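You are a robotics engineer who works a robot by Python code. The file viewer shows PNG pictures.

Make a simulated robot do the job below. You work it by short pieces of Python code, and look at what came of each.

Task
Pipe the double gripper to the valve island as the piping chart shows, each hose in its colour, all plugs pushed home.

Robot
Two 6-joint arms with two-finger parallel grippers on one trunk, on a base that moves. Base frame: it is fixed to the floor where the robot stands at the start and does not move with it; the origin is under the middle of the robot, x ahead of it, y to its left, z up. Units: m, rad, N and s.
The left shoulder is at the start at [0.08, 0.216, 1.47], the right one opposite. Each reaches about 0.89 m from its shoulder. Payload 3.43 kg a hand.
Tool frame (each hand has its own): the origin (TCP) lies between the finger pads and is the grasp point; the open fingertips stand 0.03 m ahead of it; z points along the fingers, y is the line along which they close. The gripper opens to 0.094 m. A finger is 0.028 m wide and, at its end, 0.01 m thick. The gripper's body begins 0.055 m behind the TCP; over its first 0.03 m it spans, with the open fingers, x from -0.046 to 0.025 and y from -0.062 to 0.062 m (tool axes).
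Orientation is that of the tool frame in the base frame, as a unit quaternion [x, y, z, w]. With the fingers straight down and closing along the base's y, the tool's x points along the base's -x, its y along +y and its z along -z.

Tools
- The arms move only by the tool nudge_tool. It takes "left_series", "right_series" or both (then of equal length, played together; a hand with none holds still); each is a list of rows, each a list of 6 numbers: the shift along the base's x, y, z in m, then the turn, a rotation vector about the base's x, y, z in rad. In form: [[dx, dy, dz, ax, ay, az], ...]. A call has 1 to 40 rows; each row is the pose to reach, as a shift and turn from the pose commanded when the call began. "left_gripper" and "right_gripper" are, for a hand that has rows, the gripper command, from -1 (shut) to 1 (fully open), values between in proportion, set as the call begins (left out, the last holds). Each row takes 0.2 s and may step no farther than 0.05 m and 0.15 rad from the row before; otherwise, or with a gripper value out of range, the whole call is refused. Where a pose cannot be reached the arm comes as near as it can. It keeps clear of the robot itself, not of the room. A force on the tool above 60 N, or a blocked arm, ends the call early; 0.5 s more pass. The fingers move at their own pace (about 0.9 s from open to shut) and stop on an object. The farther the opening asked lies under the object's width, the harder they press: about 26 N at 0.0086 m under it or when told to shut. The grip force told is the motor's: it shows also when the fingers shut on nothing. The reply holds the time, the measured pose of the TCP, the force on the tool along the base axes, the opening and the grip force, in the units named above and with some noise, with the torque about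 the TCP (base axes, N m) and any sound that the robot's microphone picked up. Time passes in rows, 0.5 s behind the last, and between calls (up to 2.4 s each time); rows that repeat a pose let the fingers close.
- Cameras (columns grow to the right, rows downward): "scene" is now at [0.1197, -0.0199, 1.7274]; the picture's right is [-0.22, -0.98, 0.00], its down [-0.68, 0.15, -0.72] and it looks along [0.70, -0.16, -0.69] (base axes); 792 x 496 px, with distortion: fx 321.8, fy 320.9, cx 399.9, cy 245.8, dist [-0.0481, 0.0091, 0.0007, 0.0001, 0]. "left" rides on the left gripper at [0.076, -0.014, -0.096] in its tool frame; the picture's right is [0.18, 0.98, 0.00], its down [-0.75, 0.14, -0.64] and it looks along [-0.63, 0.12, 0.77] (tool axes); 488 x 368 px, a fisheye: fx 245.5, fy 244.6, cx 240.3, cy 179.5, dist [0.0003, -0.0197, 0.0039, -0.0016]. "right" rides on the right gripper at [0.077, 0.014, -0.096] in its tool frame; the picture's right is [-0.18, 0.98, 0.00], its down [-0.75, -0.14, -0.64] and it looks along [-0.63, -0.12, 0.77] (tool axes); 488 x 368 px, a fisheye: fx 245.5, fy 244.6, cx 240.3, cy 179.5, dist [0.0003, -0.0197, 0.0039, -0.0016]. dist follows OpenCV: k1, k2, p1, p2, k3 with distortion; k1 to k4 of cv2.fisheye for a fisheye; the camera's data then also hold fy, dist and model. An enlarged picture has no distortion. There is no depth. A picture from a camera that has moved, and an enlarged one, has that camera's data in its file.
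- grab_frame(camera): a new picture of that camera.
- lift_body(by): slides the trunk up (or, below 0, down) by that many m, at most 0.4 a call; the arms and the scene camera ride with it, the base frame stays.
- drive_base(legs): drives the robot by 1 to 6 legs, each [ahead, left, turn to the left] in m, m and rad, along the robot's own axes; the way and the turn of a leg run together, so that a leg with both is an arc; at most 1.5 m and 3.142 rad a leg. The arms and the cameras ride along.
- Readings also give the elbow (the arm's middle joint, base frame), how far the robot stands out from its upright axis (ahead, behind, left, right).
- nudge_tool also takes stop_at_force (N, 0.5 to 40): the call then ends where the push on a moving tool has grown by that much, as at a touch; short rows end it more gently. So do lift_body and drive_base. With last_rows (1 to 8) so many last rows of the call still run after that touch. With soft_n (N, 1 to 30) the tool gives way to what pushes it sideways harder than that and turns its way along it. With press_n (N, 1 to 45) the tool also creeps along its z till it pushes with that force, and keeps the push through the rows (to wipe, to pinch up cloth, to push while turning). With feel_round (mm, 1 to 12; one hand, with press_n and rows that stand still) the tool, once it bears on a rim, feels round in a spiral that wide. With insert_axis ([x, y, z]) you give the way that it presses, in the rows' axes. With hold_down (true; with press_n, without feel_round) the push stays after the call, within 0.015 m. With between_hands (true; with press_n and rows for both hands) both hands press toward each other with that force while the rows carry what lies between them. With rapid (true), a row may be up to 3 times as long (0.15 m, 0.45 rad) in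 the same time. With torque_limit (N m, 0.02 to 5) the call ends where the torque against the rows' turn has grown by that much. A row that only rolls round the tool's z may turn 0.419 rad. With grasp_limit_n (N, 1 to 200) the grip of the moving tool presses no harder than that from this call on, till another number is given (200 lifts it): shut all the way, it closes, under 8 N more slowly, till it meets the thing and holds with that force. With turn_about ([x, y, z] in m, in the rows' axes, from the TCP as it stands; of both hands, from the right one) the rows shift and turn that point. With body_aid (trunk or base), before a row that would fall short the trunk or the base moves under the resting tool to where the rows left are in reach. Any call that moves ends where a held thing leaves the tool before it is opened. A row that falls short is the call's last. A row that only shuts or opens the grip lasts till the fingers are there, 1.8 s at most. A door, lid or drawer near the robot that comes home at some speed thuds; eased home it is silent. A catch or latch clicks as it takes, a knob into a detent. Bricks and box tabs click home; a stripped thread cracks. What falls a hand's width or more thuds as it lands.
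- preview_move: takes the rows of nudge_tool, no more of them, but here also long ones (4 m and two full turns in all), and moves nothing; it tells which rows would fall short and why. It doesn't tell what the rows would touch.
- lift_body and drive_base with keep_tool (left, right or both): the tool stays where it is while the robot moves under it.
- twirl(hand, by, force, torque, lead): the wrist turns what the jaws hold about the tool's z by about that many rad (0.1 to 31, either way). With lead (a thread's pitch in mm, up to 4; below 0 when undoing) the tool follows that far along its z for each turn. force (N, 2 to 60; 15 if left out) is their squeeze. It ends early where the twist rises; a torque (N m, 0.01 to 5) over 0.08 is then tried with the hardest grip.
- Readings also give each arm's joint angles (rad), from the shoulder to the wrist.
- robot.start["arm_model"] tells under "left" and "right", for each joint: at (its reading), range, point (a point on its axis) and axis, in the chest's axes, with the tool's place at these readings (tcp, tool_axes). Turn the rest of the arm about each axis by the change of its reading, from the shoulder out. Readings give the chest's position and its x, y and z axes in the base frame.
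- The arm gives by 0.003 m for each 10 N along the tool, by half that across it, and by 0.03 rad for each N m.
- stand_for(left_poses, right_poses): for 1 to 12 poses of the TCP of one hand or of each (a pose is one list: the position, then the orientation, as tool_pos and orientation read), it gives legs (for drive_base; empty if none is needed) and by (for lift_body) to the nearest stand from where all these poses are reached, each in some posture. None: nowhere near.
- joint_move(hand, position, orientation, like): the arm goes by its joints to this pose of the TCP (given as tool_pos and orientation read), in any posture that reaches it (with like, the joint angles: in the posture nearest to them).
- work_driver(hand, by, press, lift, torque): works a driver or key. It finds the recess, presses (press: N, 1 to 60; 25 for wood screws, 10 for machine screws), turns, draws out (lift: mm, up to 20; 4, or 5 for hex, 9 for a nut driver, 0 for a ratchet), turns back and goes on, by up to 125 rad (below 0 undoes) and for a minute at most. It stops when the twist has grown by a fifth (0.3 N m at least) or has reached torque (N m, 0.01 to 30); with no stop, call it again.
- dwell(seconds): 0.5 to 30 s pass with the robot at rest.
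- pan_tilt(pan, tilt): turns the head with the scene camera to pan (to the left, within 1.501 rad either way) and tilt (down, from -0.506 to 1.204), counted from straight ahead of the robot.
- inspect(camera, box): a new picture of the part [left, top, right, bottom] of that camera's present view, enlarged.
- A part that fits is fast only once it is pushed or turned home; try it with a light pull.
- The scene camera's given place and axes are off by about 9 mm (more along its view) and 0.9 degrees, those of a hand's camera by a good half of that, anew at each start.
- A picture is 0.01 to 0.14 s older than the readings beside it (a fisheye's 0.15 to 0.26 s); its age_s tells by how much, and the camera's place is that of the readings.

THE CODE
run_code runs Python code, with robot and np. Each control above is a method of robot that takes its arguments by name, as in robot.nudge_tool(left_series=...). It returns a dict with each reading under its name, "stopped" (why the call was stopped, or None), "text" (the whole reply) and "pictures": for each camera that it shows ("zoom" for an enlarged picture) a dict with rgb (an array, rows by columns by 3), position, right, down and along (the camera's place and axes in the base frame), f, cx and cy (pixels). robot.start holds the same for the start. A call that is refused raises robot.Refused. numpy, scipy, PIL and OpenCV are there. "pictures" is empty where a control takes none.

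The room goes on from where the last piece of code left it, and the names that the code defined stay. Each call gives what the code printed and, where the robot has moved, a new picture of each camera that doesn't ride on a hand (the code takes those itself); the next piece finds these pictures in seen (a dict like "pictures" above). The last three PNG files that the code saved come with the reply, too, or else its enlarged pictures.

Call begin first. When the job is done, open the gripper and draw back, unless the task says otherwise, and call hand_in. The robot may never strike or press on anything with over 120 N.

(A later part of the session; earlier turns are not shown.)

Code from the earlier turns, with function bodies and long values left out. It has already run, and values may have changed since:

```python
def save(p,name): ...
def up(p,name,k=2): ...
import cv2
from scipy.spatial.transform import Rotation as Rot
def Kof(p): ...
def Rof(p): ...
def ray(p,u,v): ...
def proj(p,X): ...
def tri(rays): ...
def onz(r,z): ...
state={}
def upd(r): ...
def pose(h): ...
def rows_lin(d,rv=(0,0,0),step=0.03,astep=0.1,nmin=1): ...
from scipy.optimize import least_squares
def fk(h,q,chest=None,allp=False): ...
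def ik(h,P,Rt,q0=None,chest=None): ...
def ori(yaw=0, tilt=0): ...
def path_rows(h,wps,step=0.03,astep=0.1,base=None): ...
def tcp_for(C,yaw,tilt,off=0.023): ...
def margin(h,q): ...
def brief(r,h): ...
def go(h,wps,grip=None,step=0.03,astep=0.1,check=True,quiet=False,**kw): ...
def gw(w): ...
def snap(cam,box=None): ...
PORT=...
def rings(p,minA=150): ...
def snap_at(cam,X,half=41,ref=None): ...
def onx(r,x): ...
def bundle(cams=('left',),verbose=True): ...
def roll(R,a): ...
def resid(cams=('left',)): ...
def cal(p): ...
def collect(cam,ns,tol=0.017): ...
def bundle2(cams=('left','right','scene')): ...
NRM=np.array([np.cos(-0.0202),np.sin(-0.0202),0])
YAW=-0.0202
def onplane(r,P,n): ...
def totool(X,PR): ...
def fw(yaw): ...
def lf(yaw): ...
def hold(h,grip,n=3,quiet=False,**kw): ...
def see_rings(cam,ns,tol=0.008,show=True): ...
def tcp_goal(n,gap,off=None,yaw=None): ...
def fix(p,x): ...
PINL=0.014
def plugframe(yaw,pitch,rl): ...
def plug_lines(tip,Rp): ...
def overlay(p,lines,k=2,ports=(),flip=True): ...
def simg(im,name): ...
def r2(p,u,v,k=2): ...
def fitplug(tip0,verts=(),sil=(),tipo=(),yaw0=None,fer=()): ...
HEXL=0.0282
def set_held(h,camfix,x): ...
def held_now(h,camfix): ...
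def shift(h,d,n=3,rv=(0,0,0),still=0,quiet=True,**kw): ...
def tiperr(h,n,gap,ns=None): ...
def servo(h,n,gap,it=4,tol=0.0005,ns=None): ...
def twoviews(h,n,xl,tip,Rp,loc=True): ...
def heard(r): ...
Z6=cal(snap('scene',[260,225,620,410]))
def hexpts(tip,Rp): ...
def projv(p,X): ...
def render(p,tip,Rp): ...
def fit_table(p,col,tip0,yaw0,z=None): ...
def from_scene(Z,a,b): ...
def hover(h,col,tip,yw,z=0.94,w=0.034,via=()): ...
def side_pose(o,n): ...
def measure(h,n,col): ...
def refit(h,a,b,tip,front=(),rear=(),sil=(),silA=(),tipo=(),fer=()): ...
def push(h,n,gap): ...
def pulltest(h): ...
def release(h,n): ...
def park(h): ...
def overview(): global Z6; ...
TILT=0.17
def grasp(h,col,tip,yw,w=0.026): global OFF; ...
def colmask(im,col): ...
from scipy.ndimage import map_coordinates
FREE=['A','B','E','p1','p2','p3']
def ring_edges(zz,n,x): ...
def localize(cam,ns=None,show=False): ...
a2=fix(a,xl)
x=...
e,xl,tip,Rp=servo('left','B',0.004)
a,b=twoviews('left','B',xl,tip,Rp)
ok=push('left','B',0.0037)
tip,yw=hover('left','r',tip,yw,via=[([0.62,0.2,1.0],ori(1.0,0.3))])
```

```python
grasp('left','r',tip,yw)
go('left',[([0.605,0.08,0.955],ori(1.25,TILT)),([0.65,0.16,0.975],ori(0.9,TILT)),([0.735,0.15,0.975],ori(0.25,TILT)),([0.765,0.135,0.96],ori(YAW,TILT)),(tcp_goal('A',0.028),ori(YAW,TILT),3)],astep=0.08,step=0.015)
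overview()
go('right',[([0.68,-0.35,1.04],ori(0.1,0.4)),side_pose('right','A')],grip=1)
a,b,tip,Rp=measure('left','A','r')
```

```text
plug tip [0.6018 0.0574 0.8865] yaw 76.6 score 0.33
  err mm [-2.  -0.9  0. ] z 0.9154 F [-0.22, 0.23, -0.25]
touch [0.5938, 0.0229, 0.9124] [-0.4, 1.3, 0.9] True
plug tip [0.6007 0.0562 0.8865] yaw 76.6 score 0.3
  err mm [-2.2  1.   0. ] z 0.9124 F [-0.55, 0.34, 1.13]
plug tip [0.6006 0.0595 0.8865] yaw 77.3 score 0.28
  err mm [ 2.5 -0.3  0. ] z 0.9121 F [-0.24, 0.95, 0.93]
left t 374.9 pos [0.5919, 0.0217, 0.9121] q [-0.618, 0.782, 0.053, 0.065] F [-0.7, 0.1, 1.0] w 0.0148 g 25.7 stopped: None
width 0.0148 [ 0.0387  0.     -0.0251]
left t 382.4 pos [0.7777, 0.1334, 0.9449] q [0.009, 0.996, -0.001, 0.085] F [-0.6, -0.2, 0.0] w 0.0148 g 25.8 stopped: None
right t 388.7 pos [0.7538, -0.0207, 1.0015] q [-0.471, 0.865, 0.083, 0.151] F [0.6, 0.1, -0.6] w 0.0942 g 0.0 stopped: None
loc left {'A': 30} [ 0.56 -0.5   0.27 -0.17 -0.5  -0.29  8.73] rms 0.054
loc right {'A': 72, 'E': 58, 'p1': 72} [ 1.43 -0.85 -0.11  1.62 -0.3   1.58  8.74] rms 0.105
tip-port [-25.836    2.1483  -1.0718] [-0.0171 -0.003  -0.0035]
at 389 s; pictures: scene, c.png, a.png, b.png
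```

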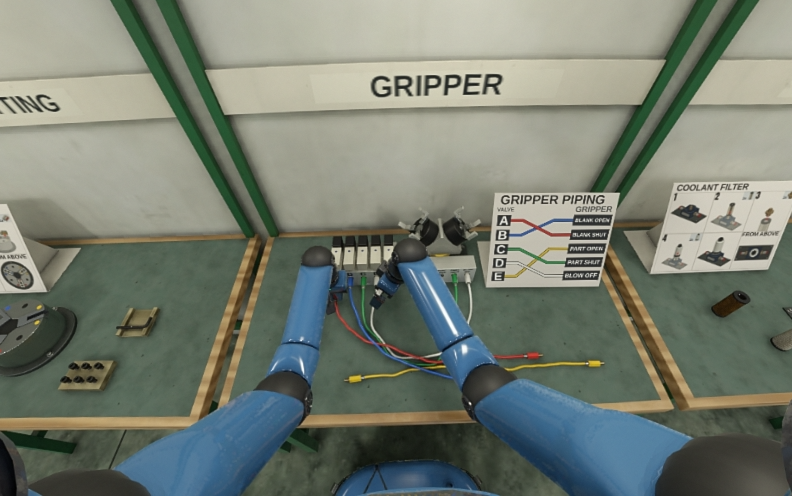

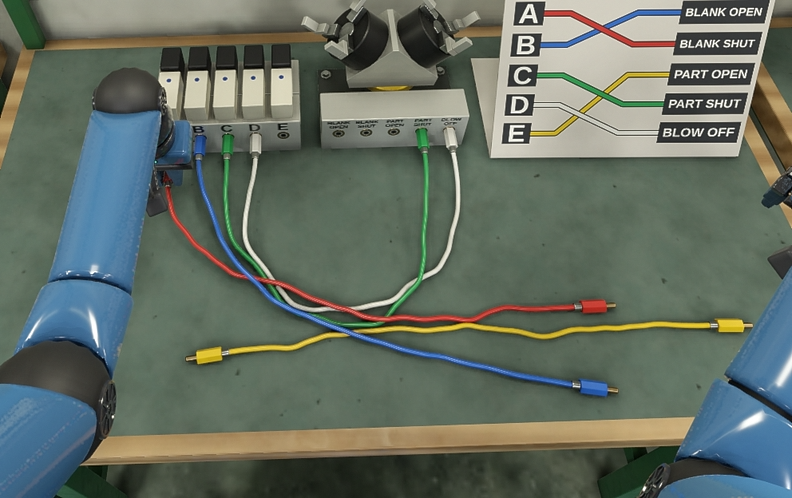

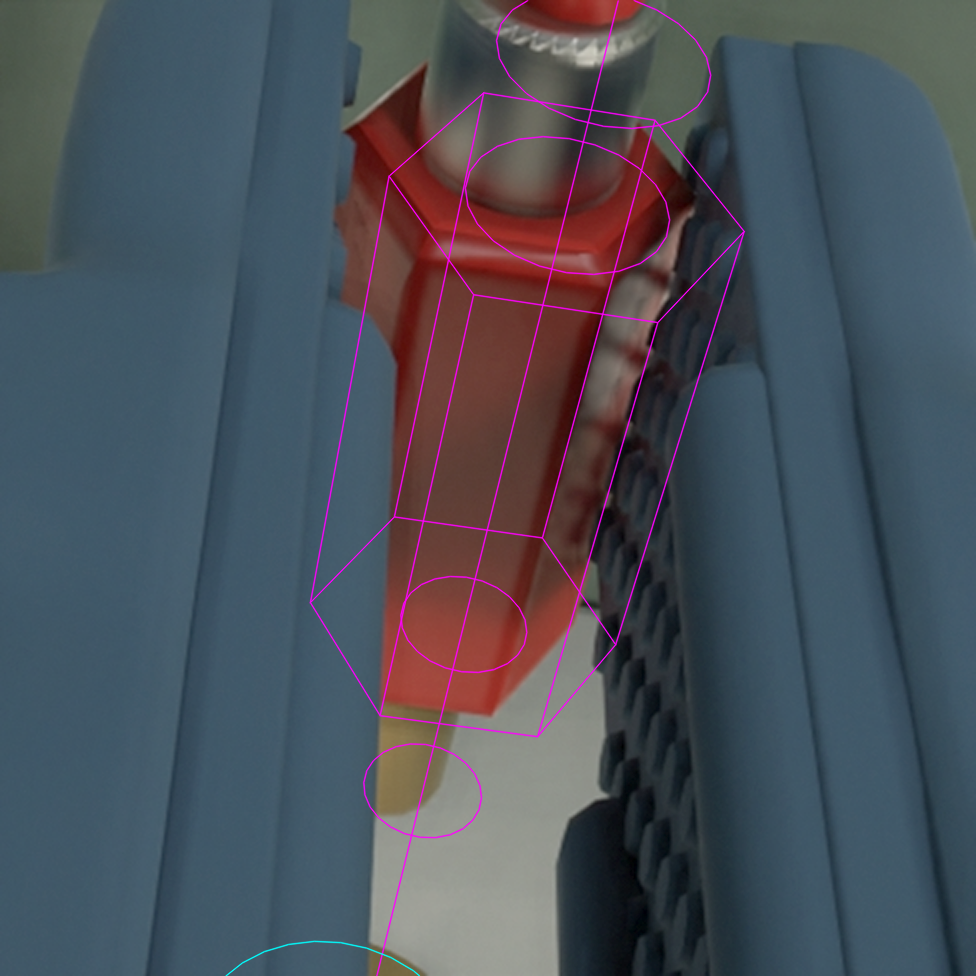

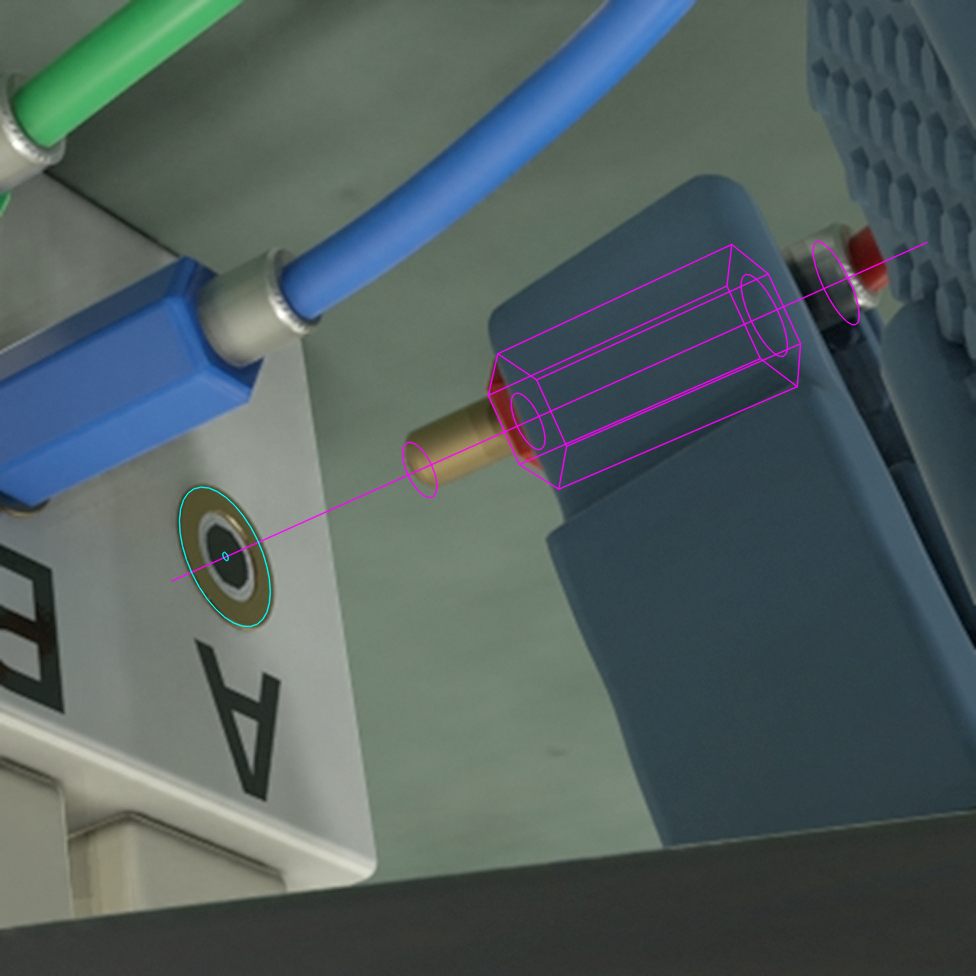

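```python
x=refit('left',a,b,tip,front=[(493,716,60)],rear=[(416,263,120),(608,290,60)],sil=[(435,420),(478,402),(452,481),(500,461)],silA=[(454,735)],tipo=[(406,456)])
print('off',x[:3]-pose('left')[0])
e,xl,tip,Rp=servo('left','A',0.004)
a,b=twoviews('left','A',xl,tip,Rp)
```

```text
tip [0.8162 0.132  0.9212] ypr [-0.0138  0.0108 -0.0114] res [-0.03  0.08 -0.02 -0.07 -0.01 -0.06  0.07  0.02  0.06  0.18 -0.03  0.02  0.19  0.03 -0.06] sd [0.0002 0.0002 0.0001 0.0049 0.0056 0.0238]
off [ 0.0395 -0.0015 -0.0234]
loc left {'A': 30} [ 0.56 -0.38  0.32 -0.13 -0.52 -0.23  8.73] rms 0.051000000000000004
  need (fwd,left,up) mm [23.52  0.82  0.28] plug ypr [-0.014 -0.011 -0.011]
loc left {'A': 28} [-0.11 -0.41 -0.77 -0.17  0.18 -0.21  8.73] rms 0.072
  need (fwd,left,up) mm [ 0.15 -0.3   0.52] plug ypr [-0.015 -0.011 -0.011]
loc left {'A': 28} [-0.08 -0.4  -0.68 -0.17  0.15 -0.21  8.73] rms 0.072
  need (fwd,left,up) mm [ 0.21 -0.31  0.43] plug ypr [-0.015 -0.011 -0.01 ]
loc left {'A': 30} [-0.19  0.29 -0.98  0.08  0.23  0.11  8.73] rms 0.267
  need (fwd,left,up) mm [-0.83  0.54 -0.2 ] plug ypr [-0.013 -0.011 -0.011]
loc right {'A': 61, 'E': 58, 'p1': 72} [ 1.47 -0.55 -0.16  1.35 -0.36  1.55  8.74] rms 0.11399999999999999
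at 394 s; pictures: scene, a.png, b.png
```

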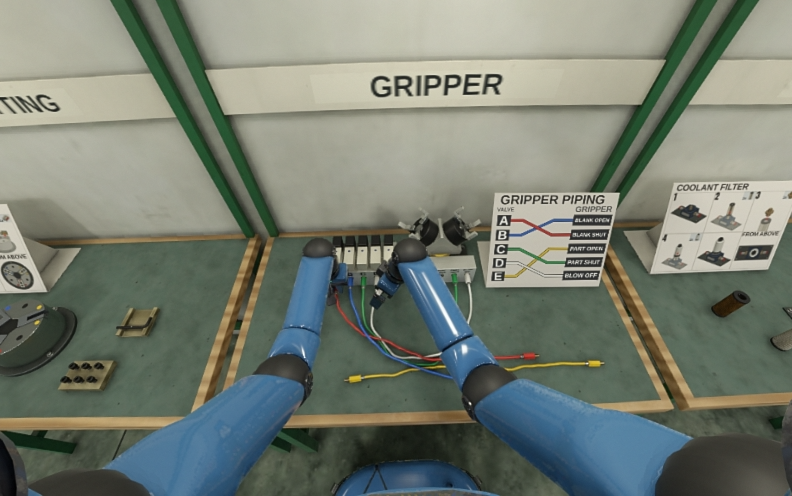

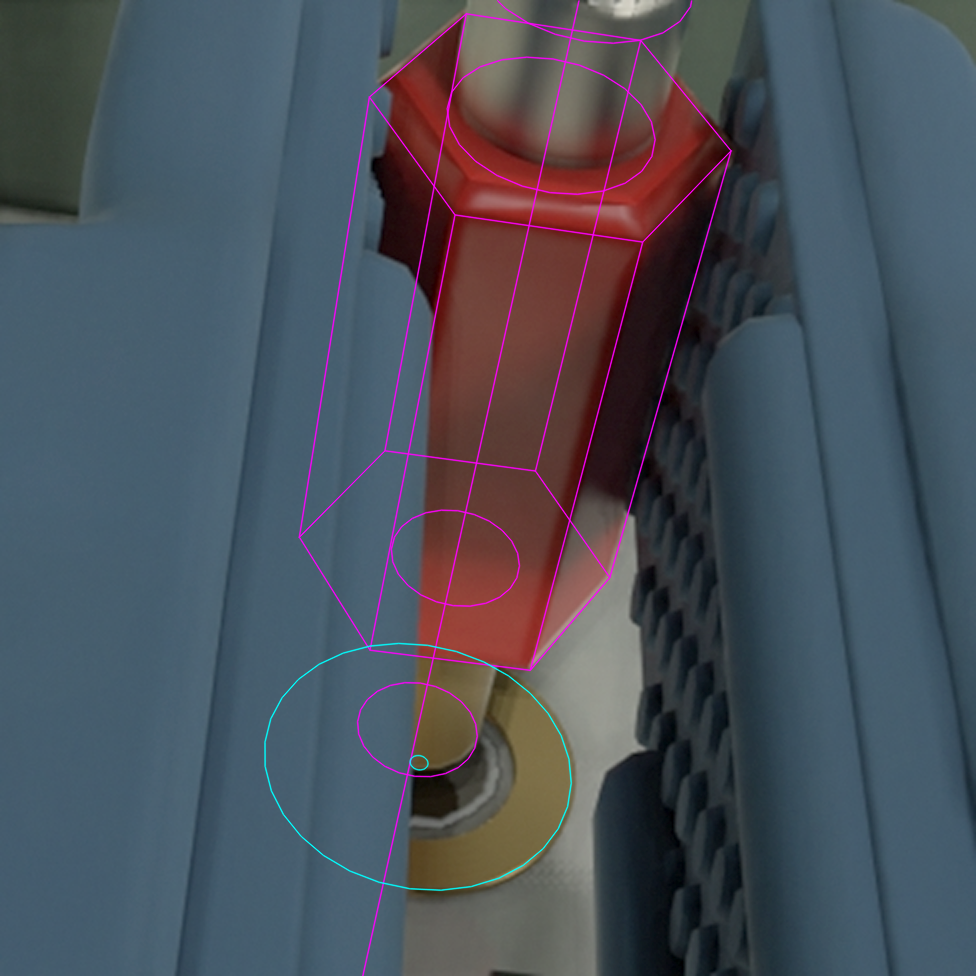

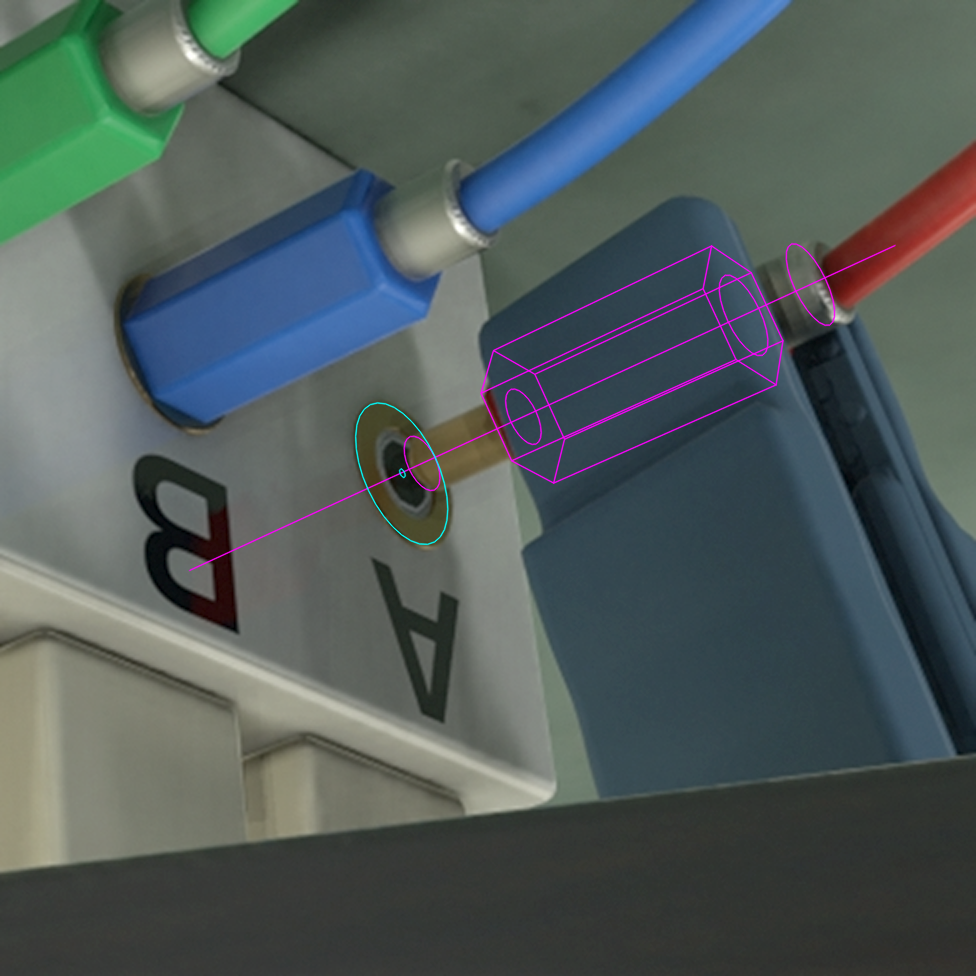

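```python
ok=push('left','A',0.0032);print(ok)
if ok and pulltest('left'):
    FREE.remove('A');release('left','A');park('right');park('left');overview()
```

```text
0 depth 3.5 [ 2.5 -2.4] [-2.17  0.26 -0.51] []
1 depth 6.6 [ 1.4 -1.1] [-2.87  0.26  0.76] []
2 depth 9.8 [ 0.9 -0.5] [-8.39  0.54  1.07] []
3 depth 8.8 [1.3 0.2] [-12.57   0.68   2.28] []
4 depth 13.5 [0.2 0.4] [-14.19   0.34   2.22] ['heard: snap']
5 depth 13.6 [0.2 0.5] [-18.32   1.01   3.56] []
True
pull [4.84, 2.33, -2.55] moved mm -0.5 []
unloaded [-0.11, 2.24, -0.4]
at 418 s; pictures: scene, a.png, c.png
```

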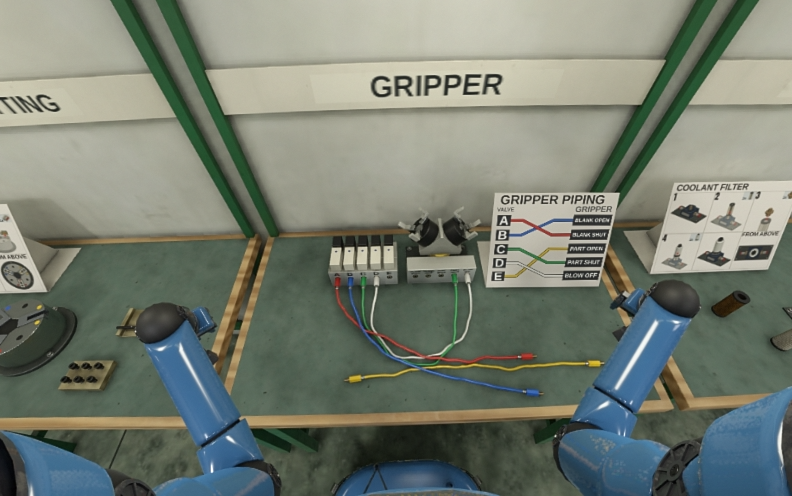

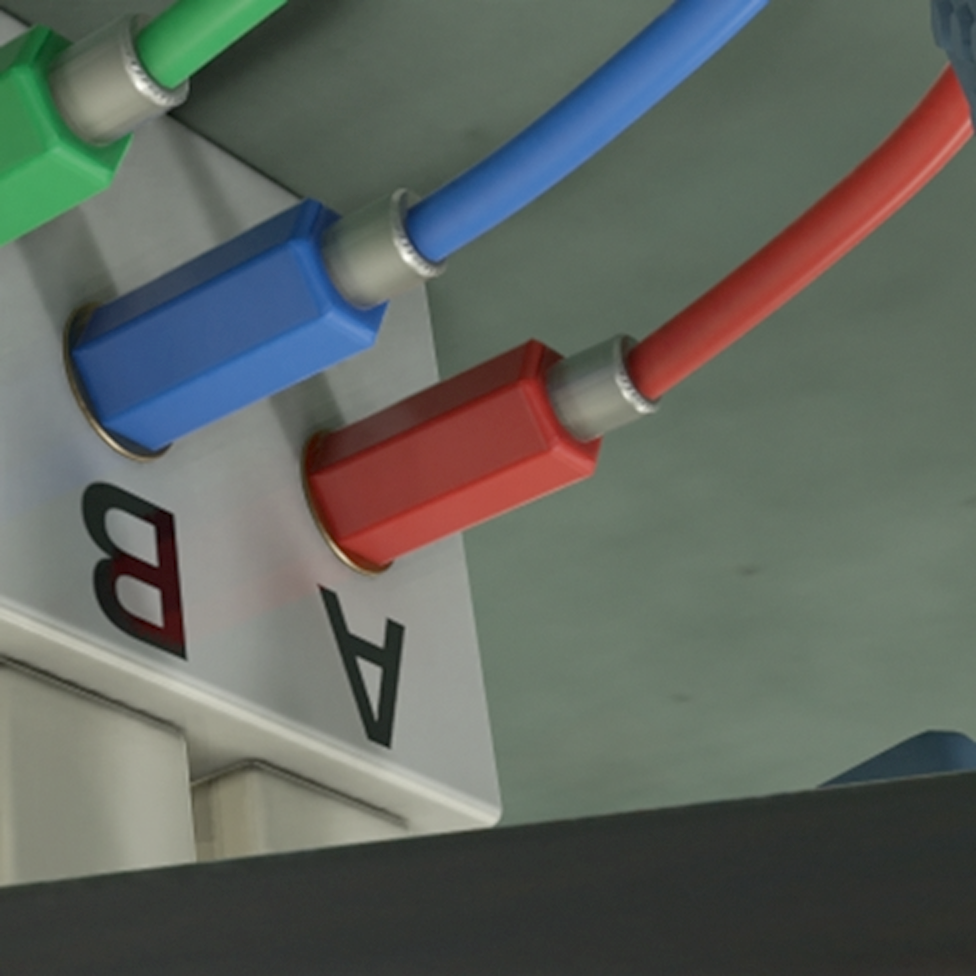

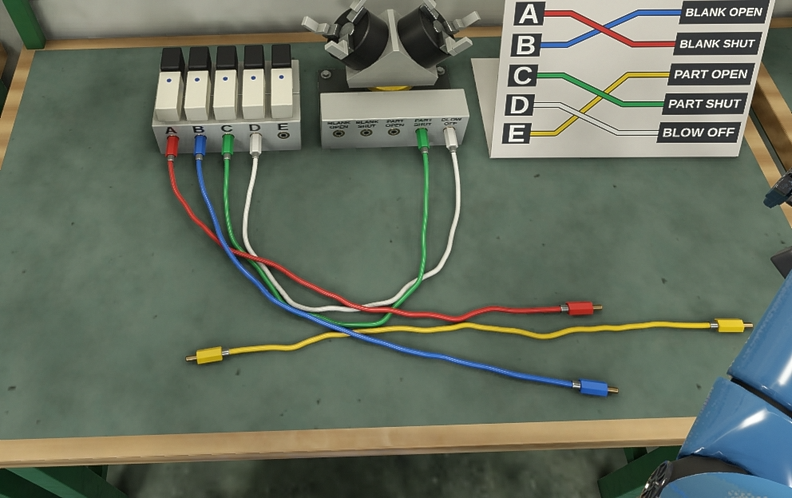

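```python
tip,yw=from_scene(Z6,(602,308),(563,309));print(tip,np.degrees(yw))
tip,yw=hover('right','r',tip,yw)
p=cal(snap('right'));zz=cal(snap_at('right',tip-fw(yw)*0.028,half=75))
m=colmask(zz['rgb'],'y');vv,uu=np.nonzero(m)
X=np.array([onz(ray(zz,u,v),0.8825) for u,v in zip(uu[::7],vv[::7])])-tip
f_,l_=X@fw(yw),X@lf(yw)
for a0 in np.arange(-0.06,0.0,0.01):
    k=(f_>a0)&(f_<a0+0.01)&(np.abs(l_)>0.01)
    if k.any(): print(round(a0,3),l_[k].min().round(4),l_[k].max().round(4))
```

```text
[ 0.5803 -0.421   0.8865] -91.51624017441098
plug tip [ 0.5808 -0.42    0.8865] yaw -91.0 score 0.76
-0.06 -0.0323 -0.0235
-0.05 -0.0296 -0.0221
-0.04 -0.0282 -0.0218
-0.03 -0.0284 -0.0222
-0.02 -0.0285 -0.0216
-0.01 -0.0276 -0.0211
at 421 s; pictures: scene, a.png, b.png
```

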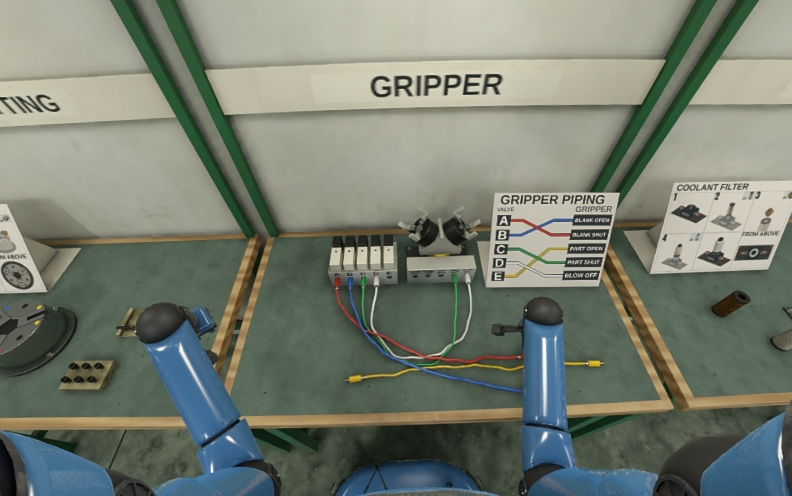

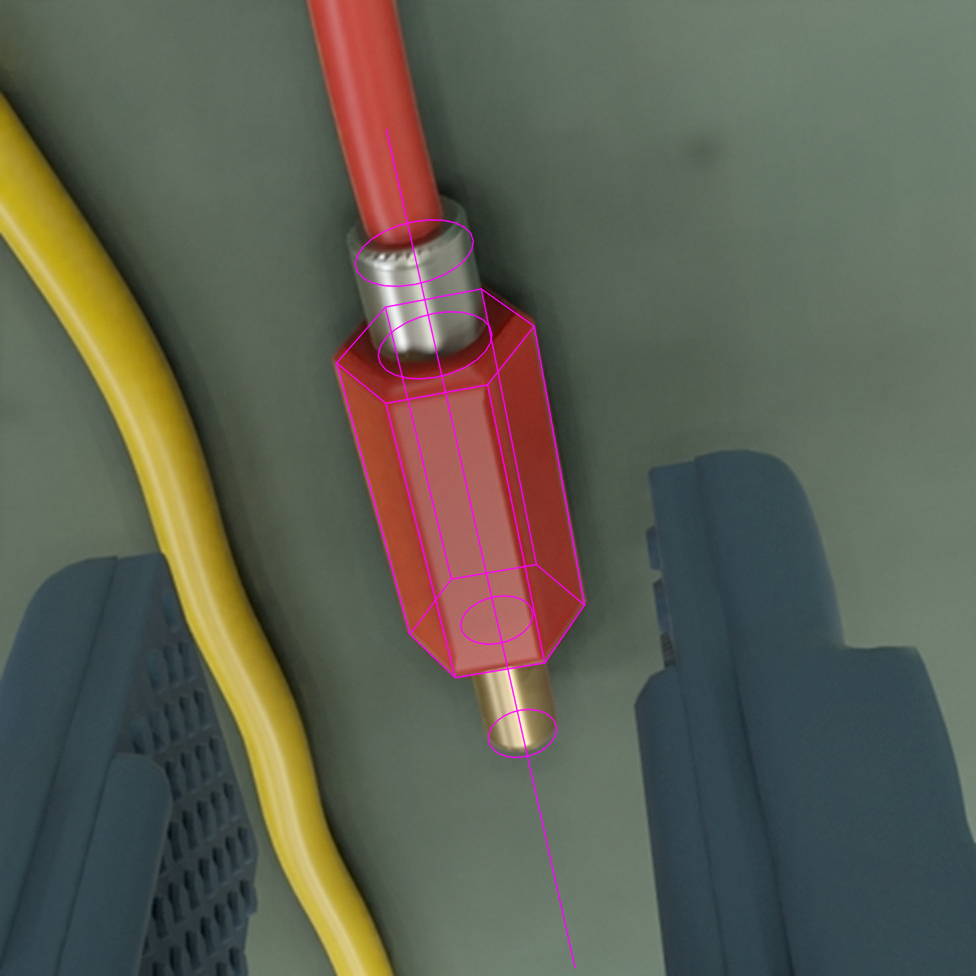

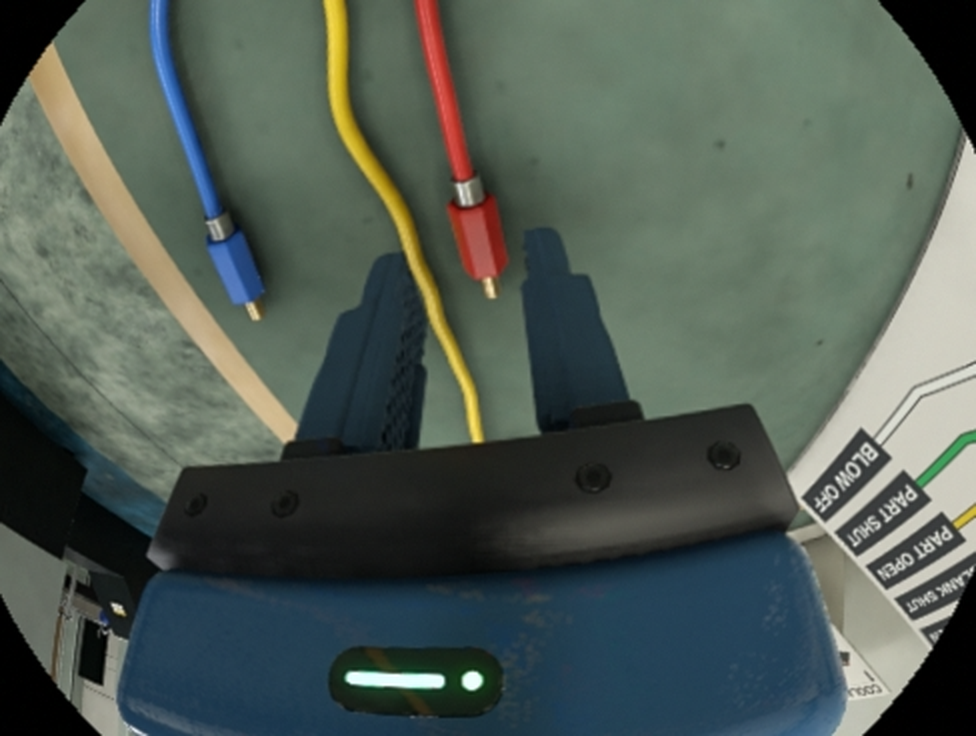

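```python
grasp('right','r',tip,yw,w=0.0222)
go('right',[([0.595,-0.35,0.975],ori(-1.3,TILT)),([0.67,-0.23,0.995],ori(-0.55,TILT+0.05)),([0.745,-0.15,0.98],ori(YAW,TILT)),(tcp_goal('p2',0.028),ori(YAW,TILT),3)],astep=0.08,step=0.015)
overview()
go('left',[([0.68,0.2,1.04],ori(-0.1,0.4)),side_pose('left','p2')],grip=1)
a,b,tip,Rp=measure('right','p2','r')
```

```text
plug tip [ 0.5804 -0.4183  0.8865] yaw -91.4 score -0.12
  err mm [-1.5  0.1  0. ] z 0.9148 F [0.09, -0.08, 2.22]
touch [0.5811, -0.3836, 0.9149] [0.6, -1.1, 1.5] True
plug tip [ 0.5817 -0.4032  0.8865] yaw -85.7 score -0.1
  err mm [-16.9   0.    0. ] z 0.9146 F [0.13, -0.47, 1.31]
plug tip [ 0.5826 -0.3926  0.8865] yaw -86.4 score -0.15
  err mm [-16.5   2.2   0. ] z 0.9155 F [0.12, 0.47, -0.02]
right t 428.6 pos [0.58, -0.3734, 0.9182] q [0.708, 0.701, -0.06, 0.061] F [-1.0, -1.2, 8.7] w 0.0132 g 26.0 stopped: None
width 0.0131 [ 0.0197  0.     -0.0312]
right t 436.0 pos [0.7901, -0.1462, 0.951] q [0.014, 0.996, -0.002, 0.086] F [0.1, -0.4, -1.1] w 0.0132 g 26.8 stopped: None
left t 440.6 pos [0.752, 0.0028, 0.9985] q [0.473, 0.863, -0.085, 0.155] F [-0.6, -0.4, -0.2] w 0.094 g 0.0 stopped: None
loc right {'E': 71, 'p1': 72, 'p2': 12} [ 2.36 -0.21  0.15  0.89 -0.85 -0.95  8.84] rms 0.066
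loc left {'E': 72, 'p1': 72, 'p2': 59, 'p3': 27} [-0.23 -0.77 -0.04  3.5  -0.1  -1.81  8.84] rms 0.066
tip-port [-28.7585   1.7347  -1.5605] [-0.0262 -0.0007  0.0004]
at 441 s; pictures: scene, c.png, a.png, b.png
```

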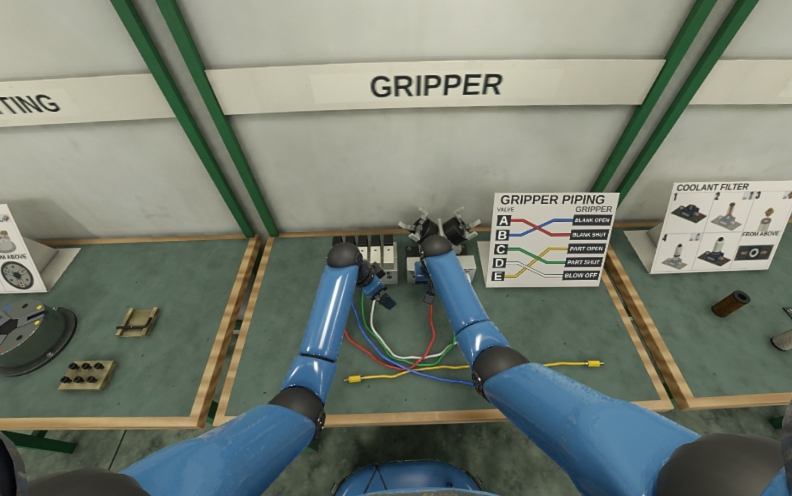

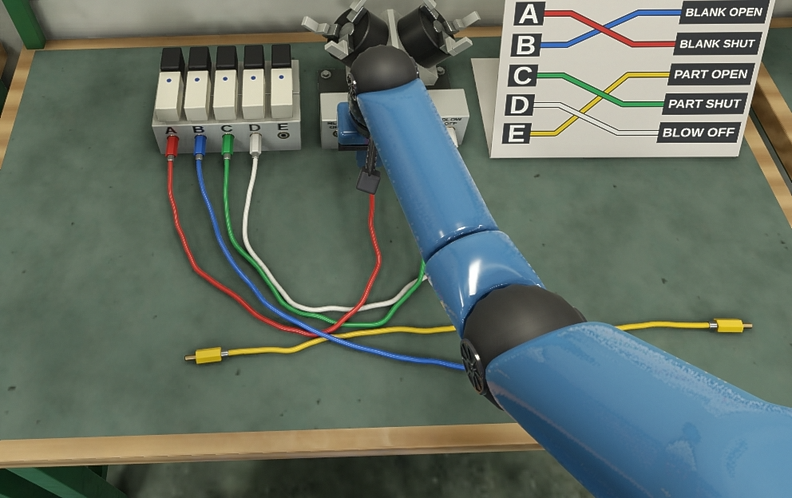

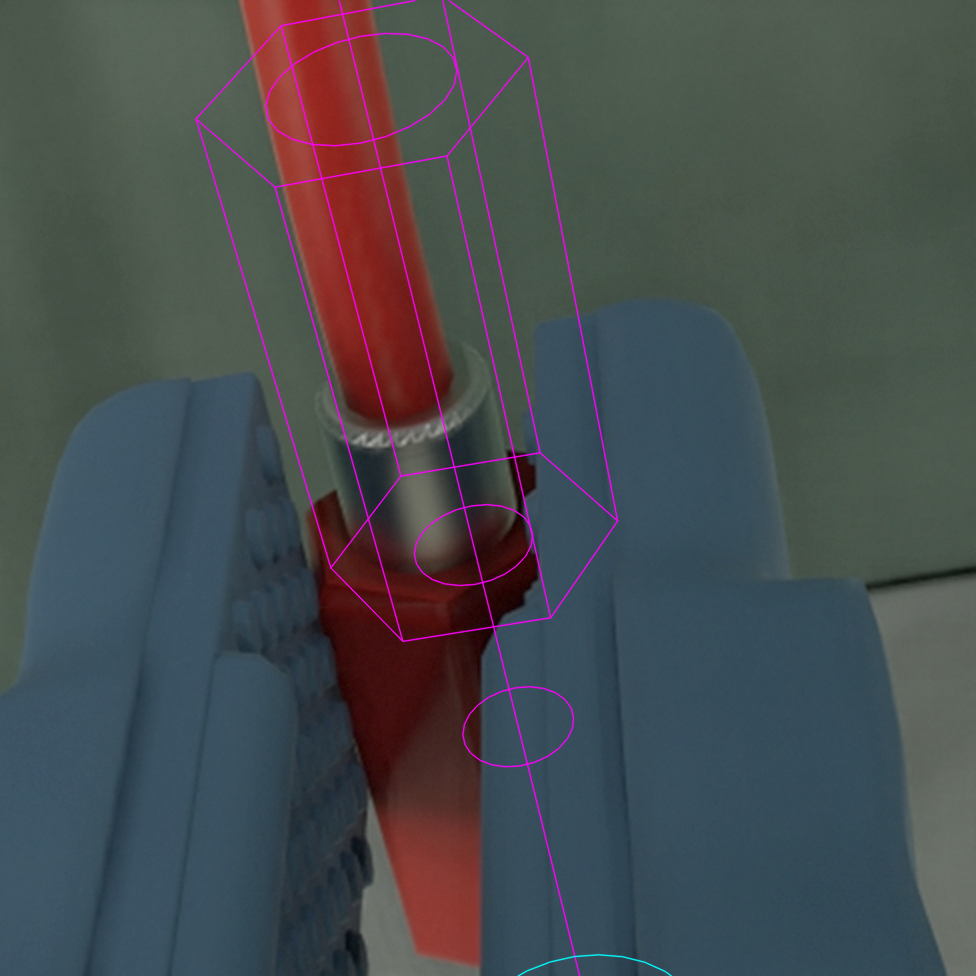

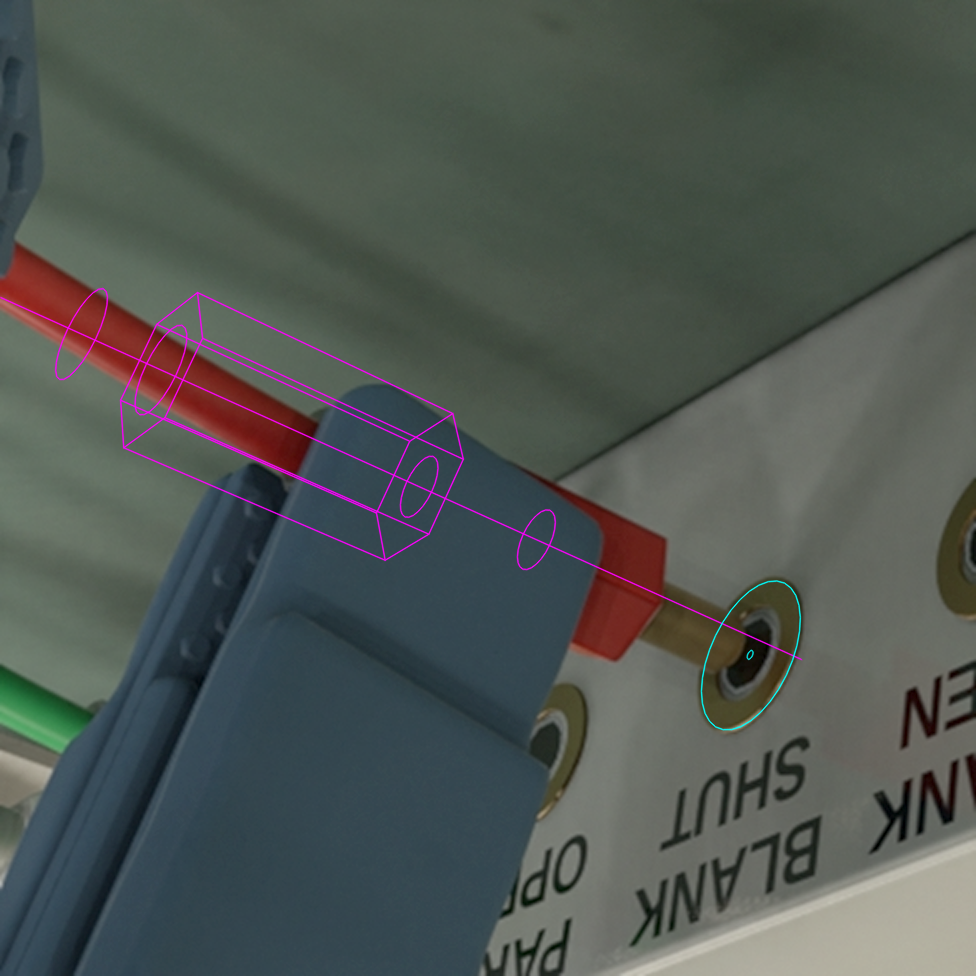

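```python
shift('right',-NRM*0.022,n=4)
upd(robot.dwell(seconds=0.5))
xl=localize('right');xr=localize('left')
c=fix(cal(snap('right')),xl)
P,R=pose('right'); t=P+xl[:3]+NRM*0.047+[0,0,-0.0295]
set_held('right',c,np.r_[t,YAW,0,np.radians(30)])
a,b,tip,Rp=measure('right','p2','r')
```

```text
loc right {'E': 72, 'p1': 72} [ 0.86  0.02 -1.26  2.85  0.02 -1.04  8.84] rms 0.063
loc left {'E': 72, 'p1': 72, 'p2': 70, 'p3': 68} [ 0.06 -0.95 -0.2   2.84  0.01 -2.24  8.8 ] rms 0.063
loc right {'E': 72, 'p1': 72} [ 0.9   0.04 -1.29  2.08  0.04 -0.9   8.84] rms 0.063
loc left {'E': 71, 'p1': 72, 'p2': 71, 'p3': 67} [-0.01 -0.98 -0.19  2.85 -0.04 -2.37  8.8 ] rms 0.063
tip-port [-22.3348   0.598    1.1493] [-0.0201 -0.      0.5229]
at 443 s; pictures: scene, a.png, b.png
```

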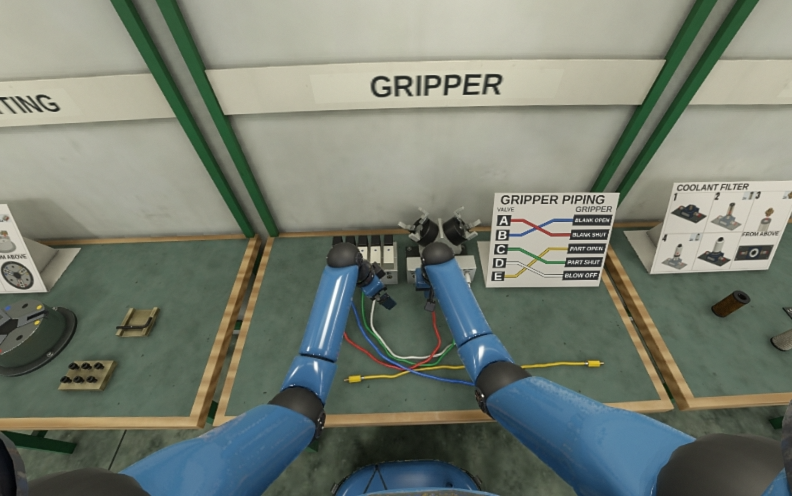

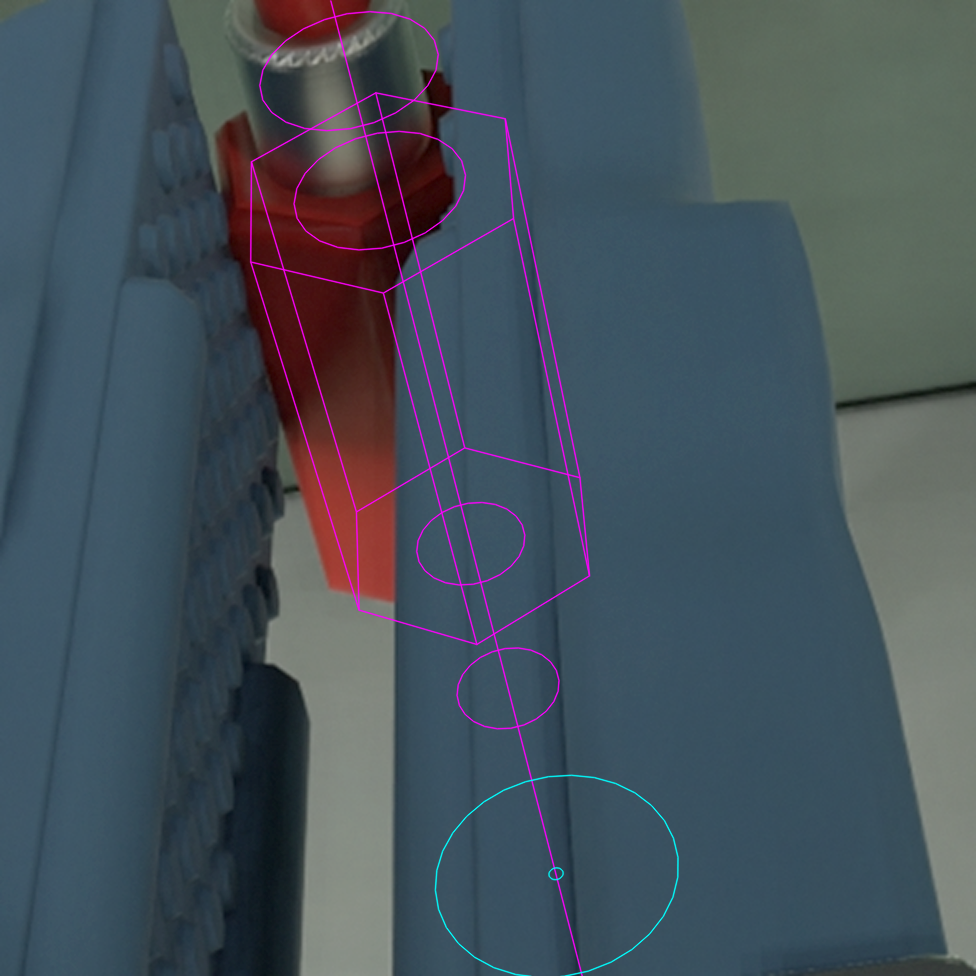

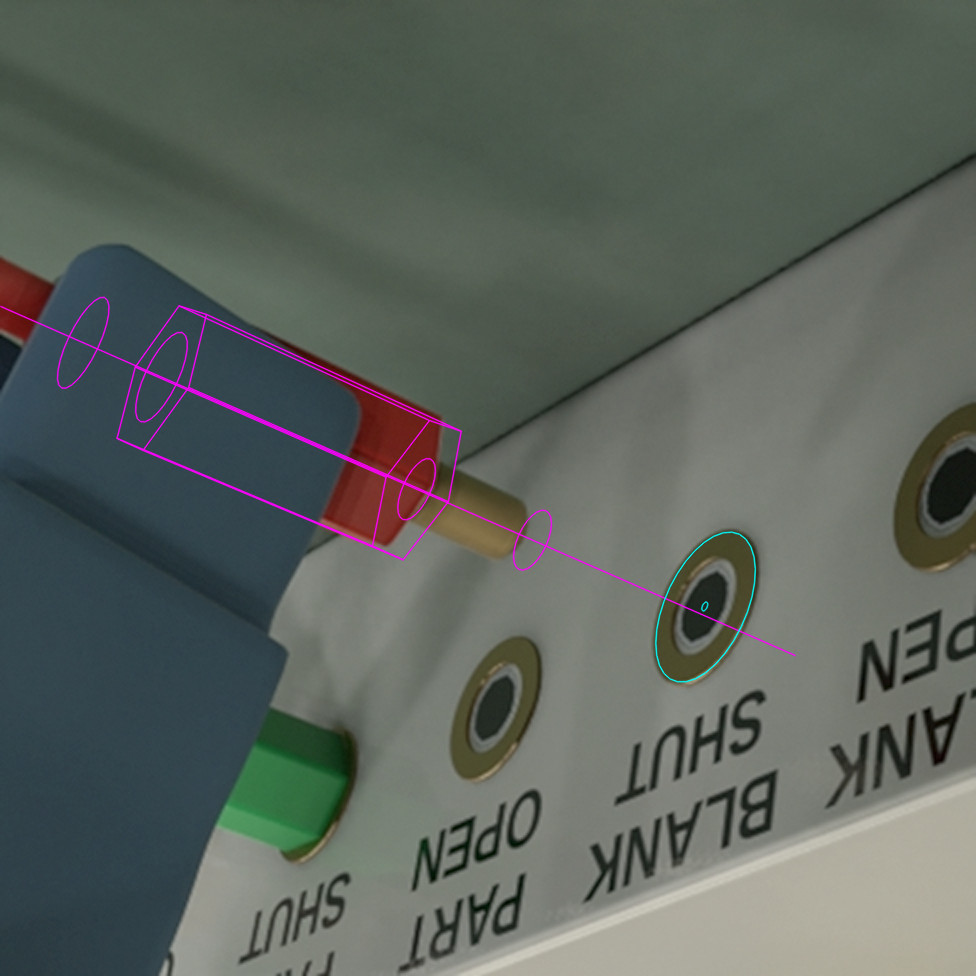

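```python
x=fitplug(tip,verts=[(r2(a,330,588),(-PINL,150)),(r2(a,358,263),(-PINL-HEXL,90)),(r2(b,441,421),(-PINL,-30)),(r2(b,386,546),(-PINL,90))],
  sil=[r2(b,*q) for q in [(452,468),(505,491),(425,526),(480,551)]],tipo=[r2(b,526,526)])
x[5]+=np.radians(30);set_held('right',a,x);print('off',x[:3]-pose('right')[0])
e,xl,tip,Rp=servo('right','p2',0.004)
a,b=twoviews('right','p2',xl,tip,Rp)
```

```text
tip [ 0.8141 -0.149   0.9216] ypr [-0.0284 -0.0039 -0.049 ] res [-0.   -0.02  0.    0.01 -0.02  0.01 -0.17 -0.09  0.    0.17  0.1  -0.02 -0.06  0.01 -0.1   0.02  0.02] sd [0.0001 0.0002 0.0001 0.0064 0.0056 0.0182]
off [ 0.0465 -0.0027 -0.0318]
loc right {'E': 72, 'p1': 72} [ 0.9   0.04 -1.33  2.09  0.05 -0.88  8.84] rms 0.063
  need (fwd,left,up) mm [19.75  1.57  0.04] plug ypr [-0.028  0.004  0.475]
loc right {'E': 72, 'p1': 72, 'p2': 14} [ 1.19 -0.64  0.85  2.18 -1.1  -2.19  8.84] rms 0.069
  need (fwd,left,up) mm [ 0.72  0.16 -0.31] plug ypr [-0.029  0.003  0.475]
loc left {'E': 71, 'p1': 72, 'p2': 58, 'p3': 45} [-0.   -1.02 -0.21  3.19 -0.03 -2.22  8.82] rms 0.063
at 445 s; pictures: scene, a.png, b.png
```

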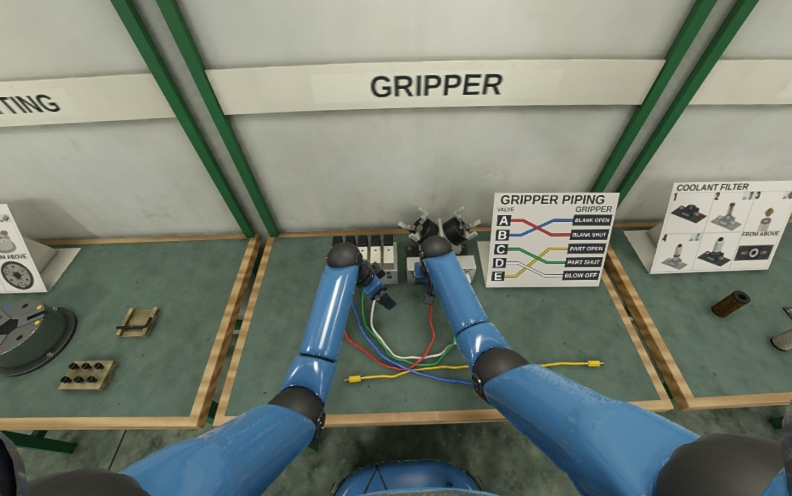

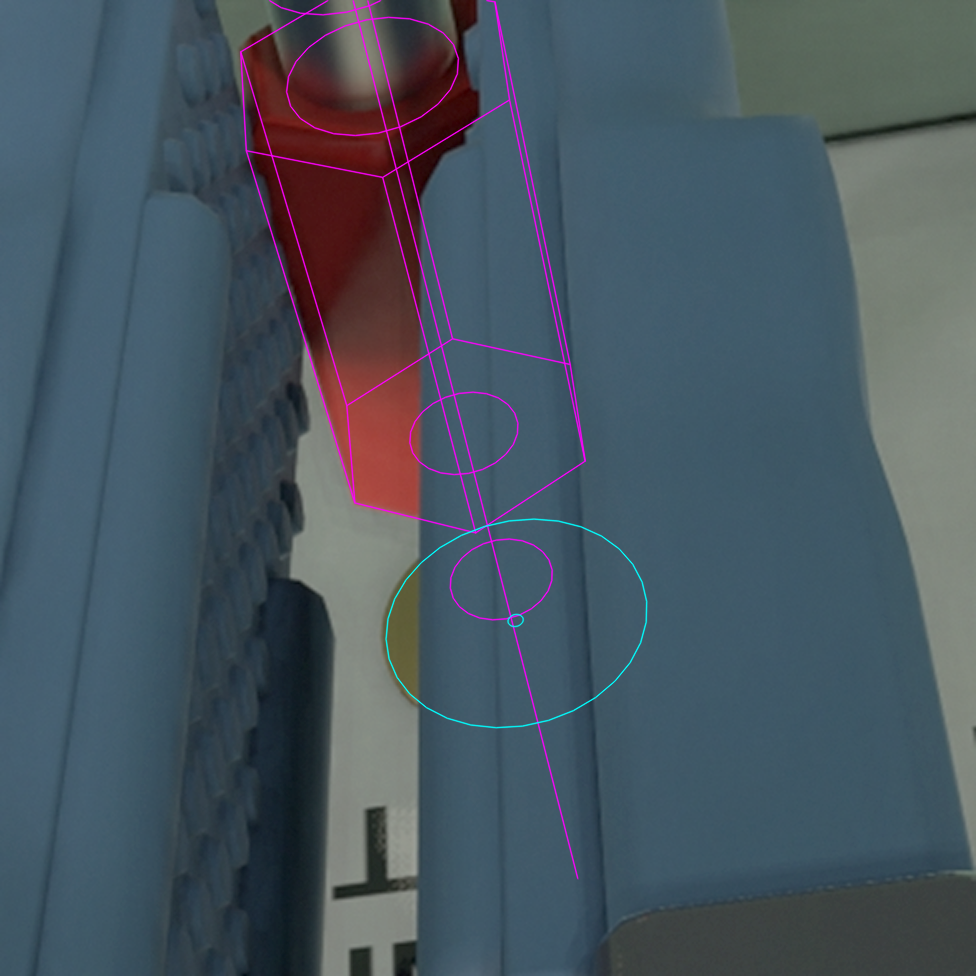

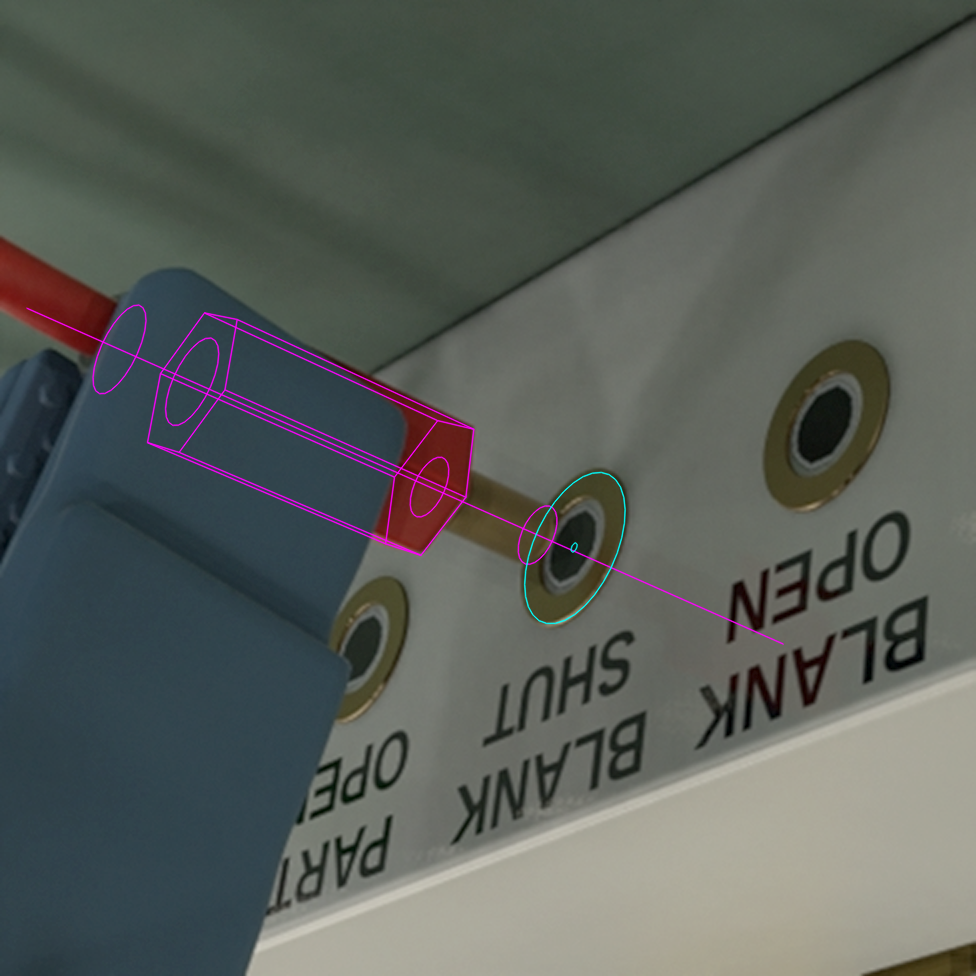

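```python
ok=push('right','p2',0.0047);print(ok,state['right_width'])
e,xl,tip,Rp=tiperr('right','p2',-0.014)
a,b=twoviews('right','p2',xl,tip,Rp)
```

```text
0 depth 2.5 [-1.3  0. ] [-1.66 -0.03  1.17] []
1 depth 6.4 [0.2 0.5] [-3.15 -0.13  0.98] []
2 depth 7.8 [-1.2  0.9] [-7.45  0.27  1.47] []
3 depth 10.6 [-0.9  2.1] [-11.32   0.29   2.82] []
4 depth 13.0 [0.3 1. ] [-12.03   0.39   2.06] ['heard: snap']
5 depth 13.1 [0.2 1.1] [-15.73   0.72   2.83] []
True 0.0131
loc right {'E': 70, 'p1': 72, 'p2': 21, 'p3': 19} [ 0.93  1.04 -0.73  0.23 -0.55 -1.92  8.87] rms 0.11399999999999999
  need (fwd,left,up) mm [ 0.53 -0.01  0.12] plug ypr [-0.028  0.022  0.472]
loc left {'E': 72, 'p1': 72, 'p2': 45} [ 0.86 -1.56  0.47  2.35 -1.32 -5.4   8.87] rms 0.141
at 456 s; pictures: scene, a.png, b.png
```

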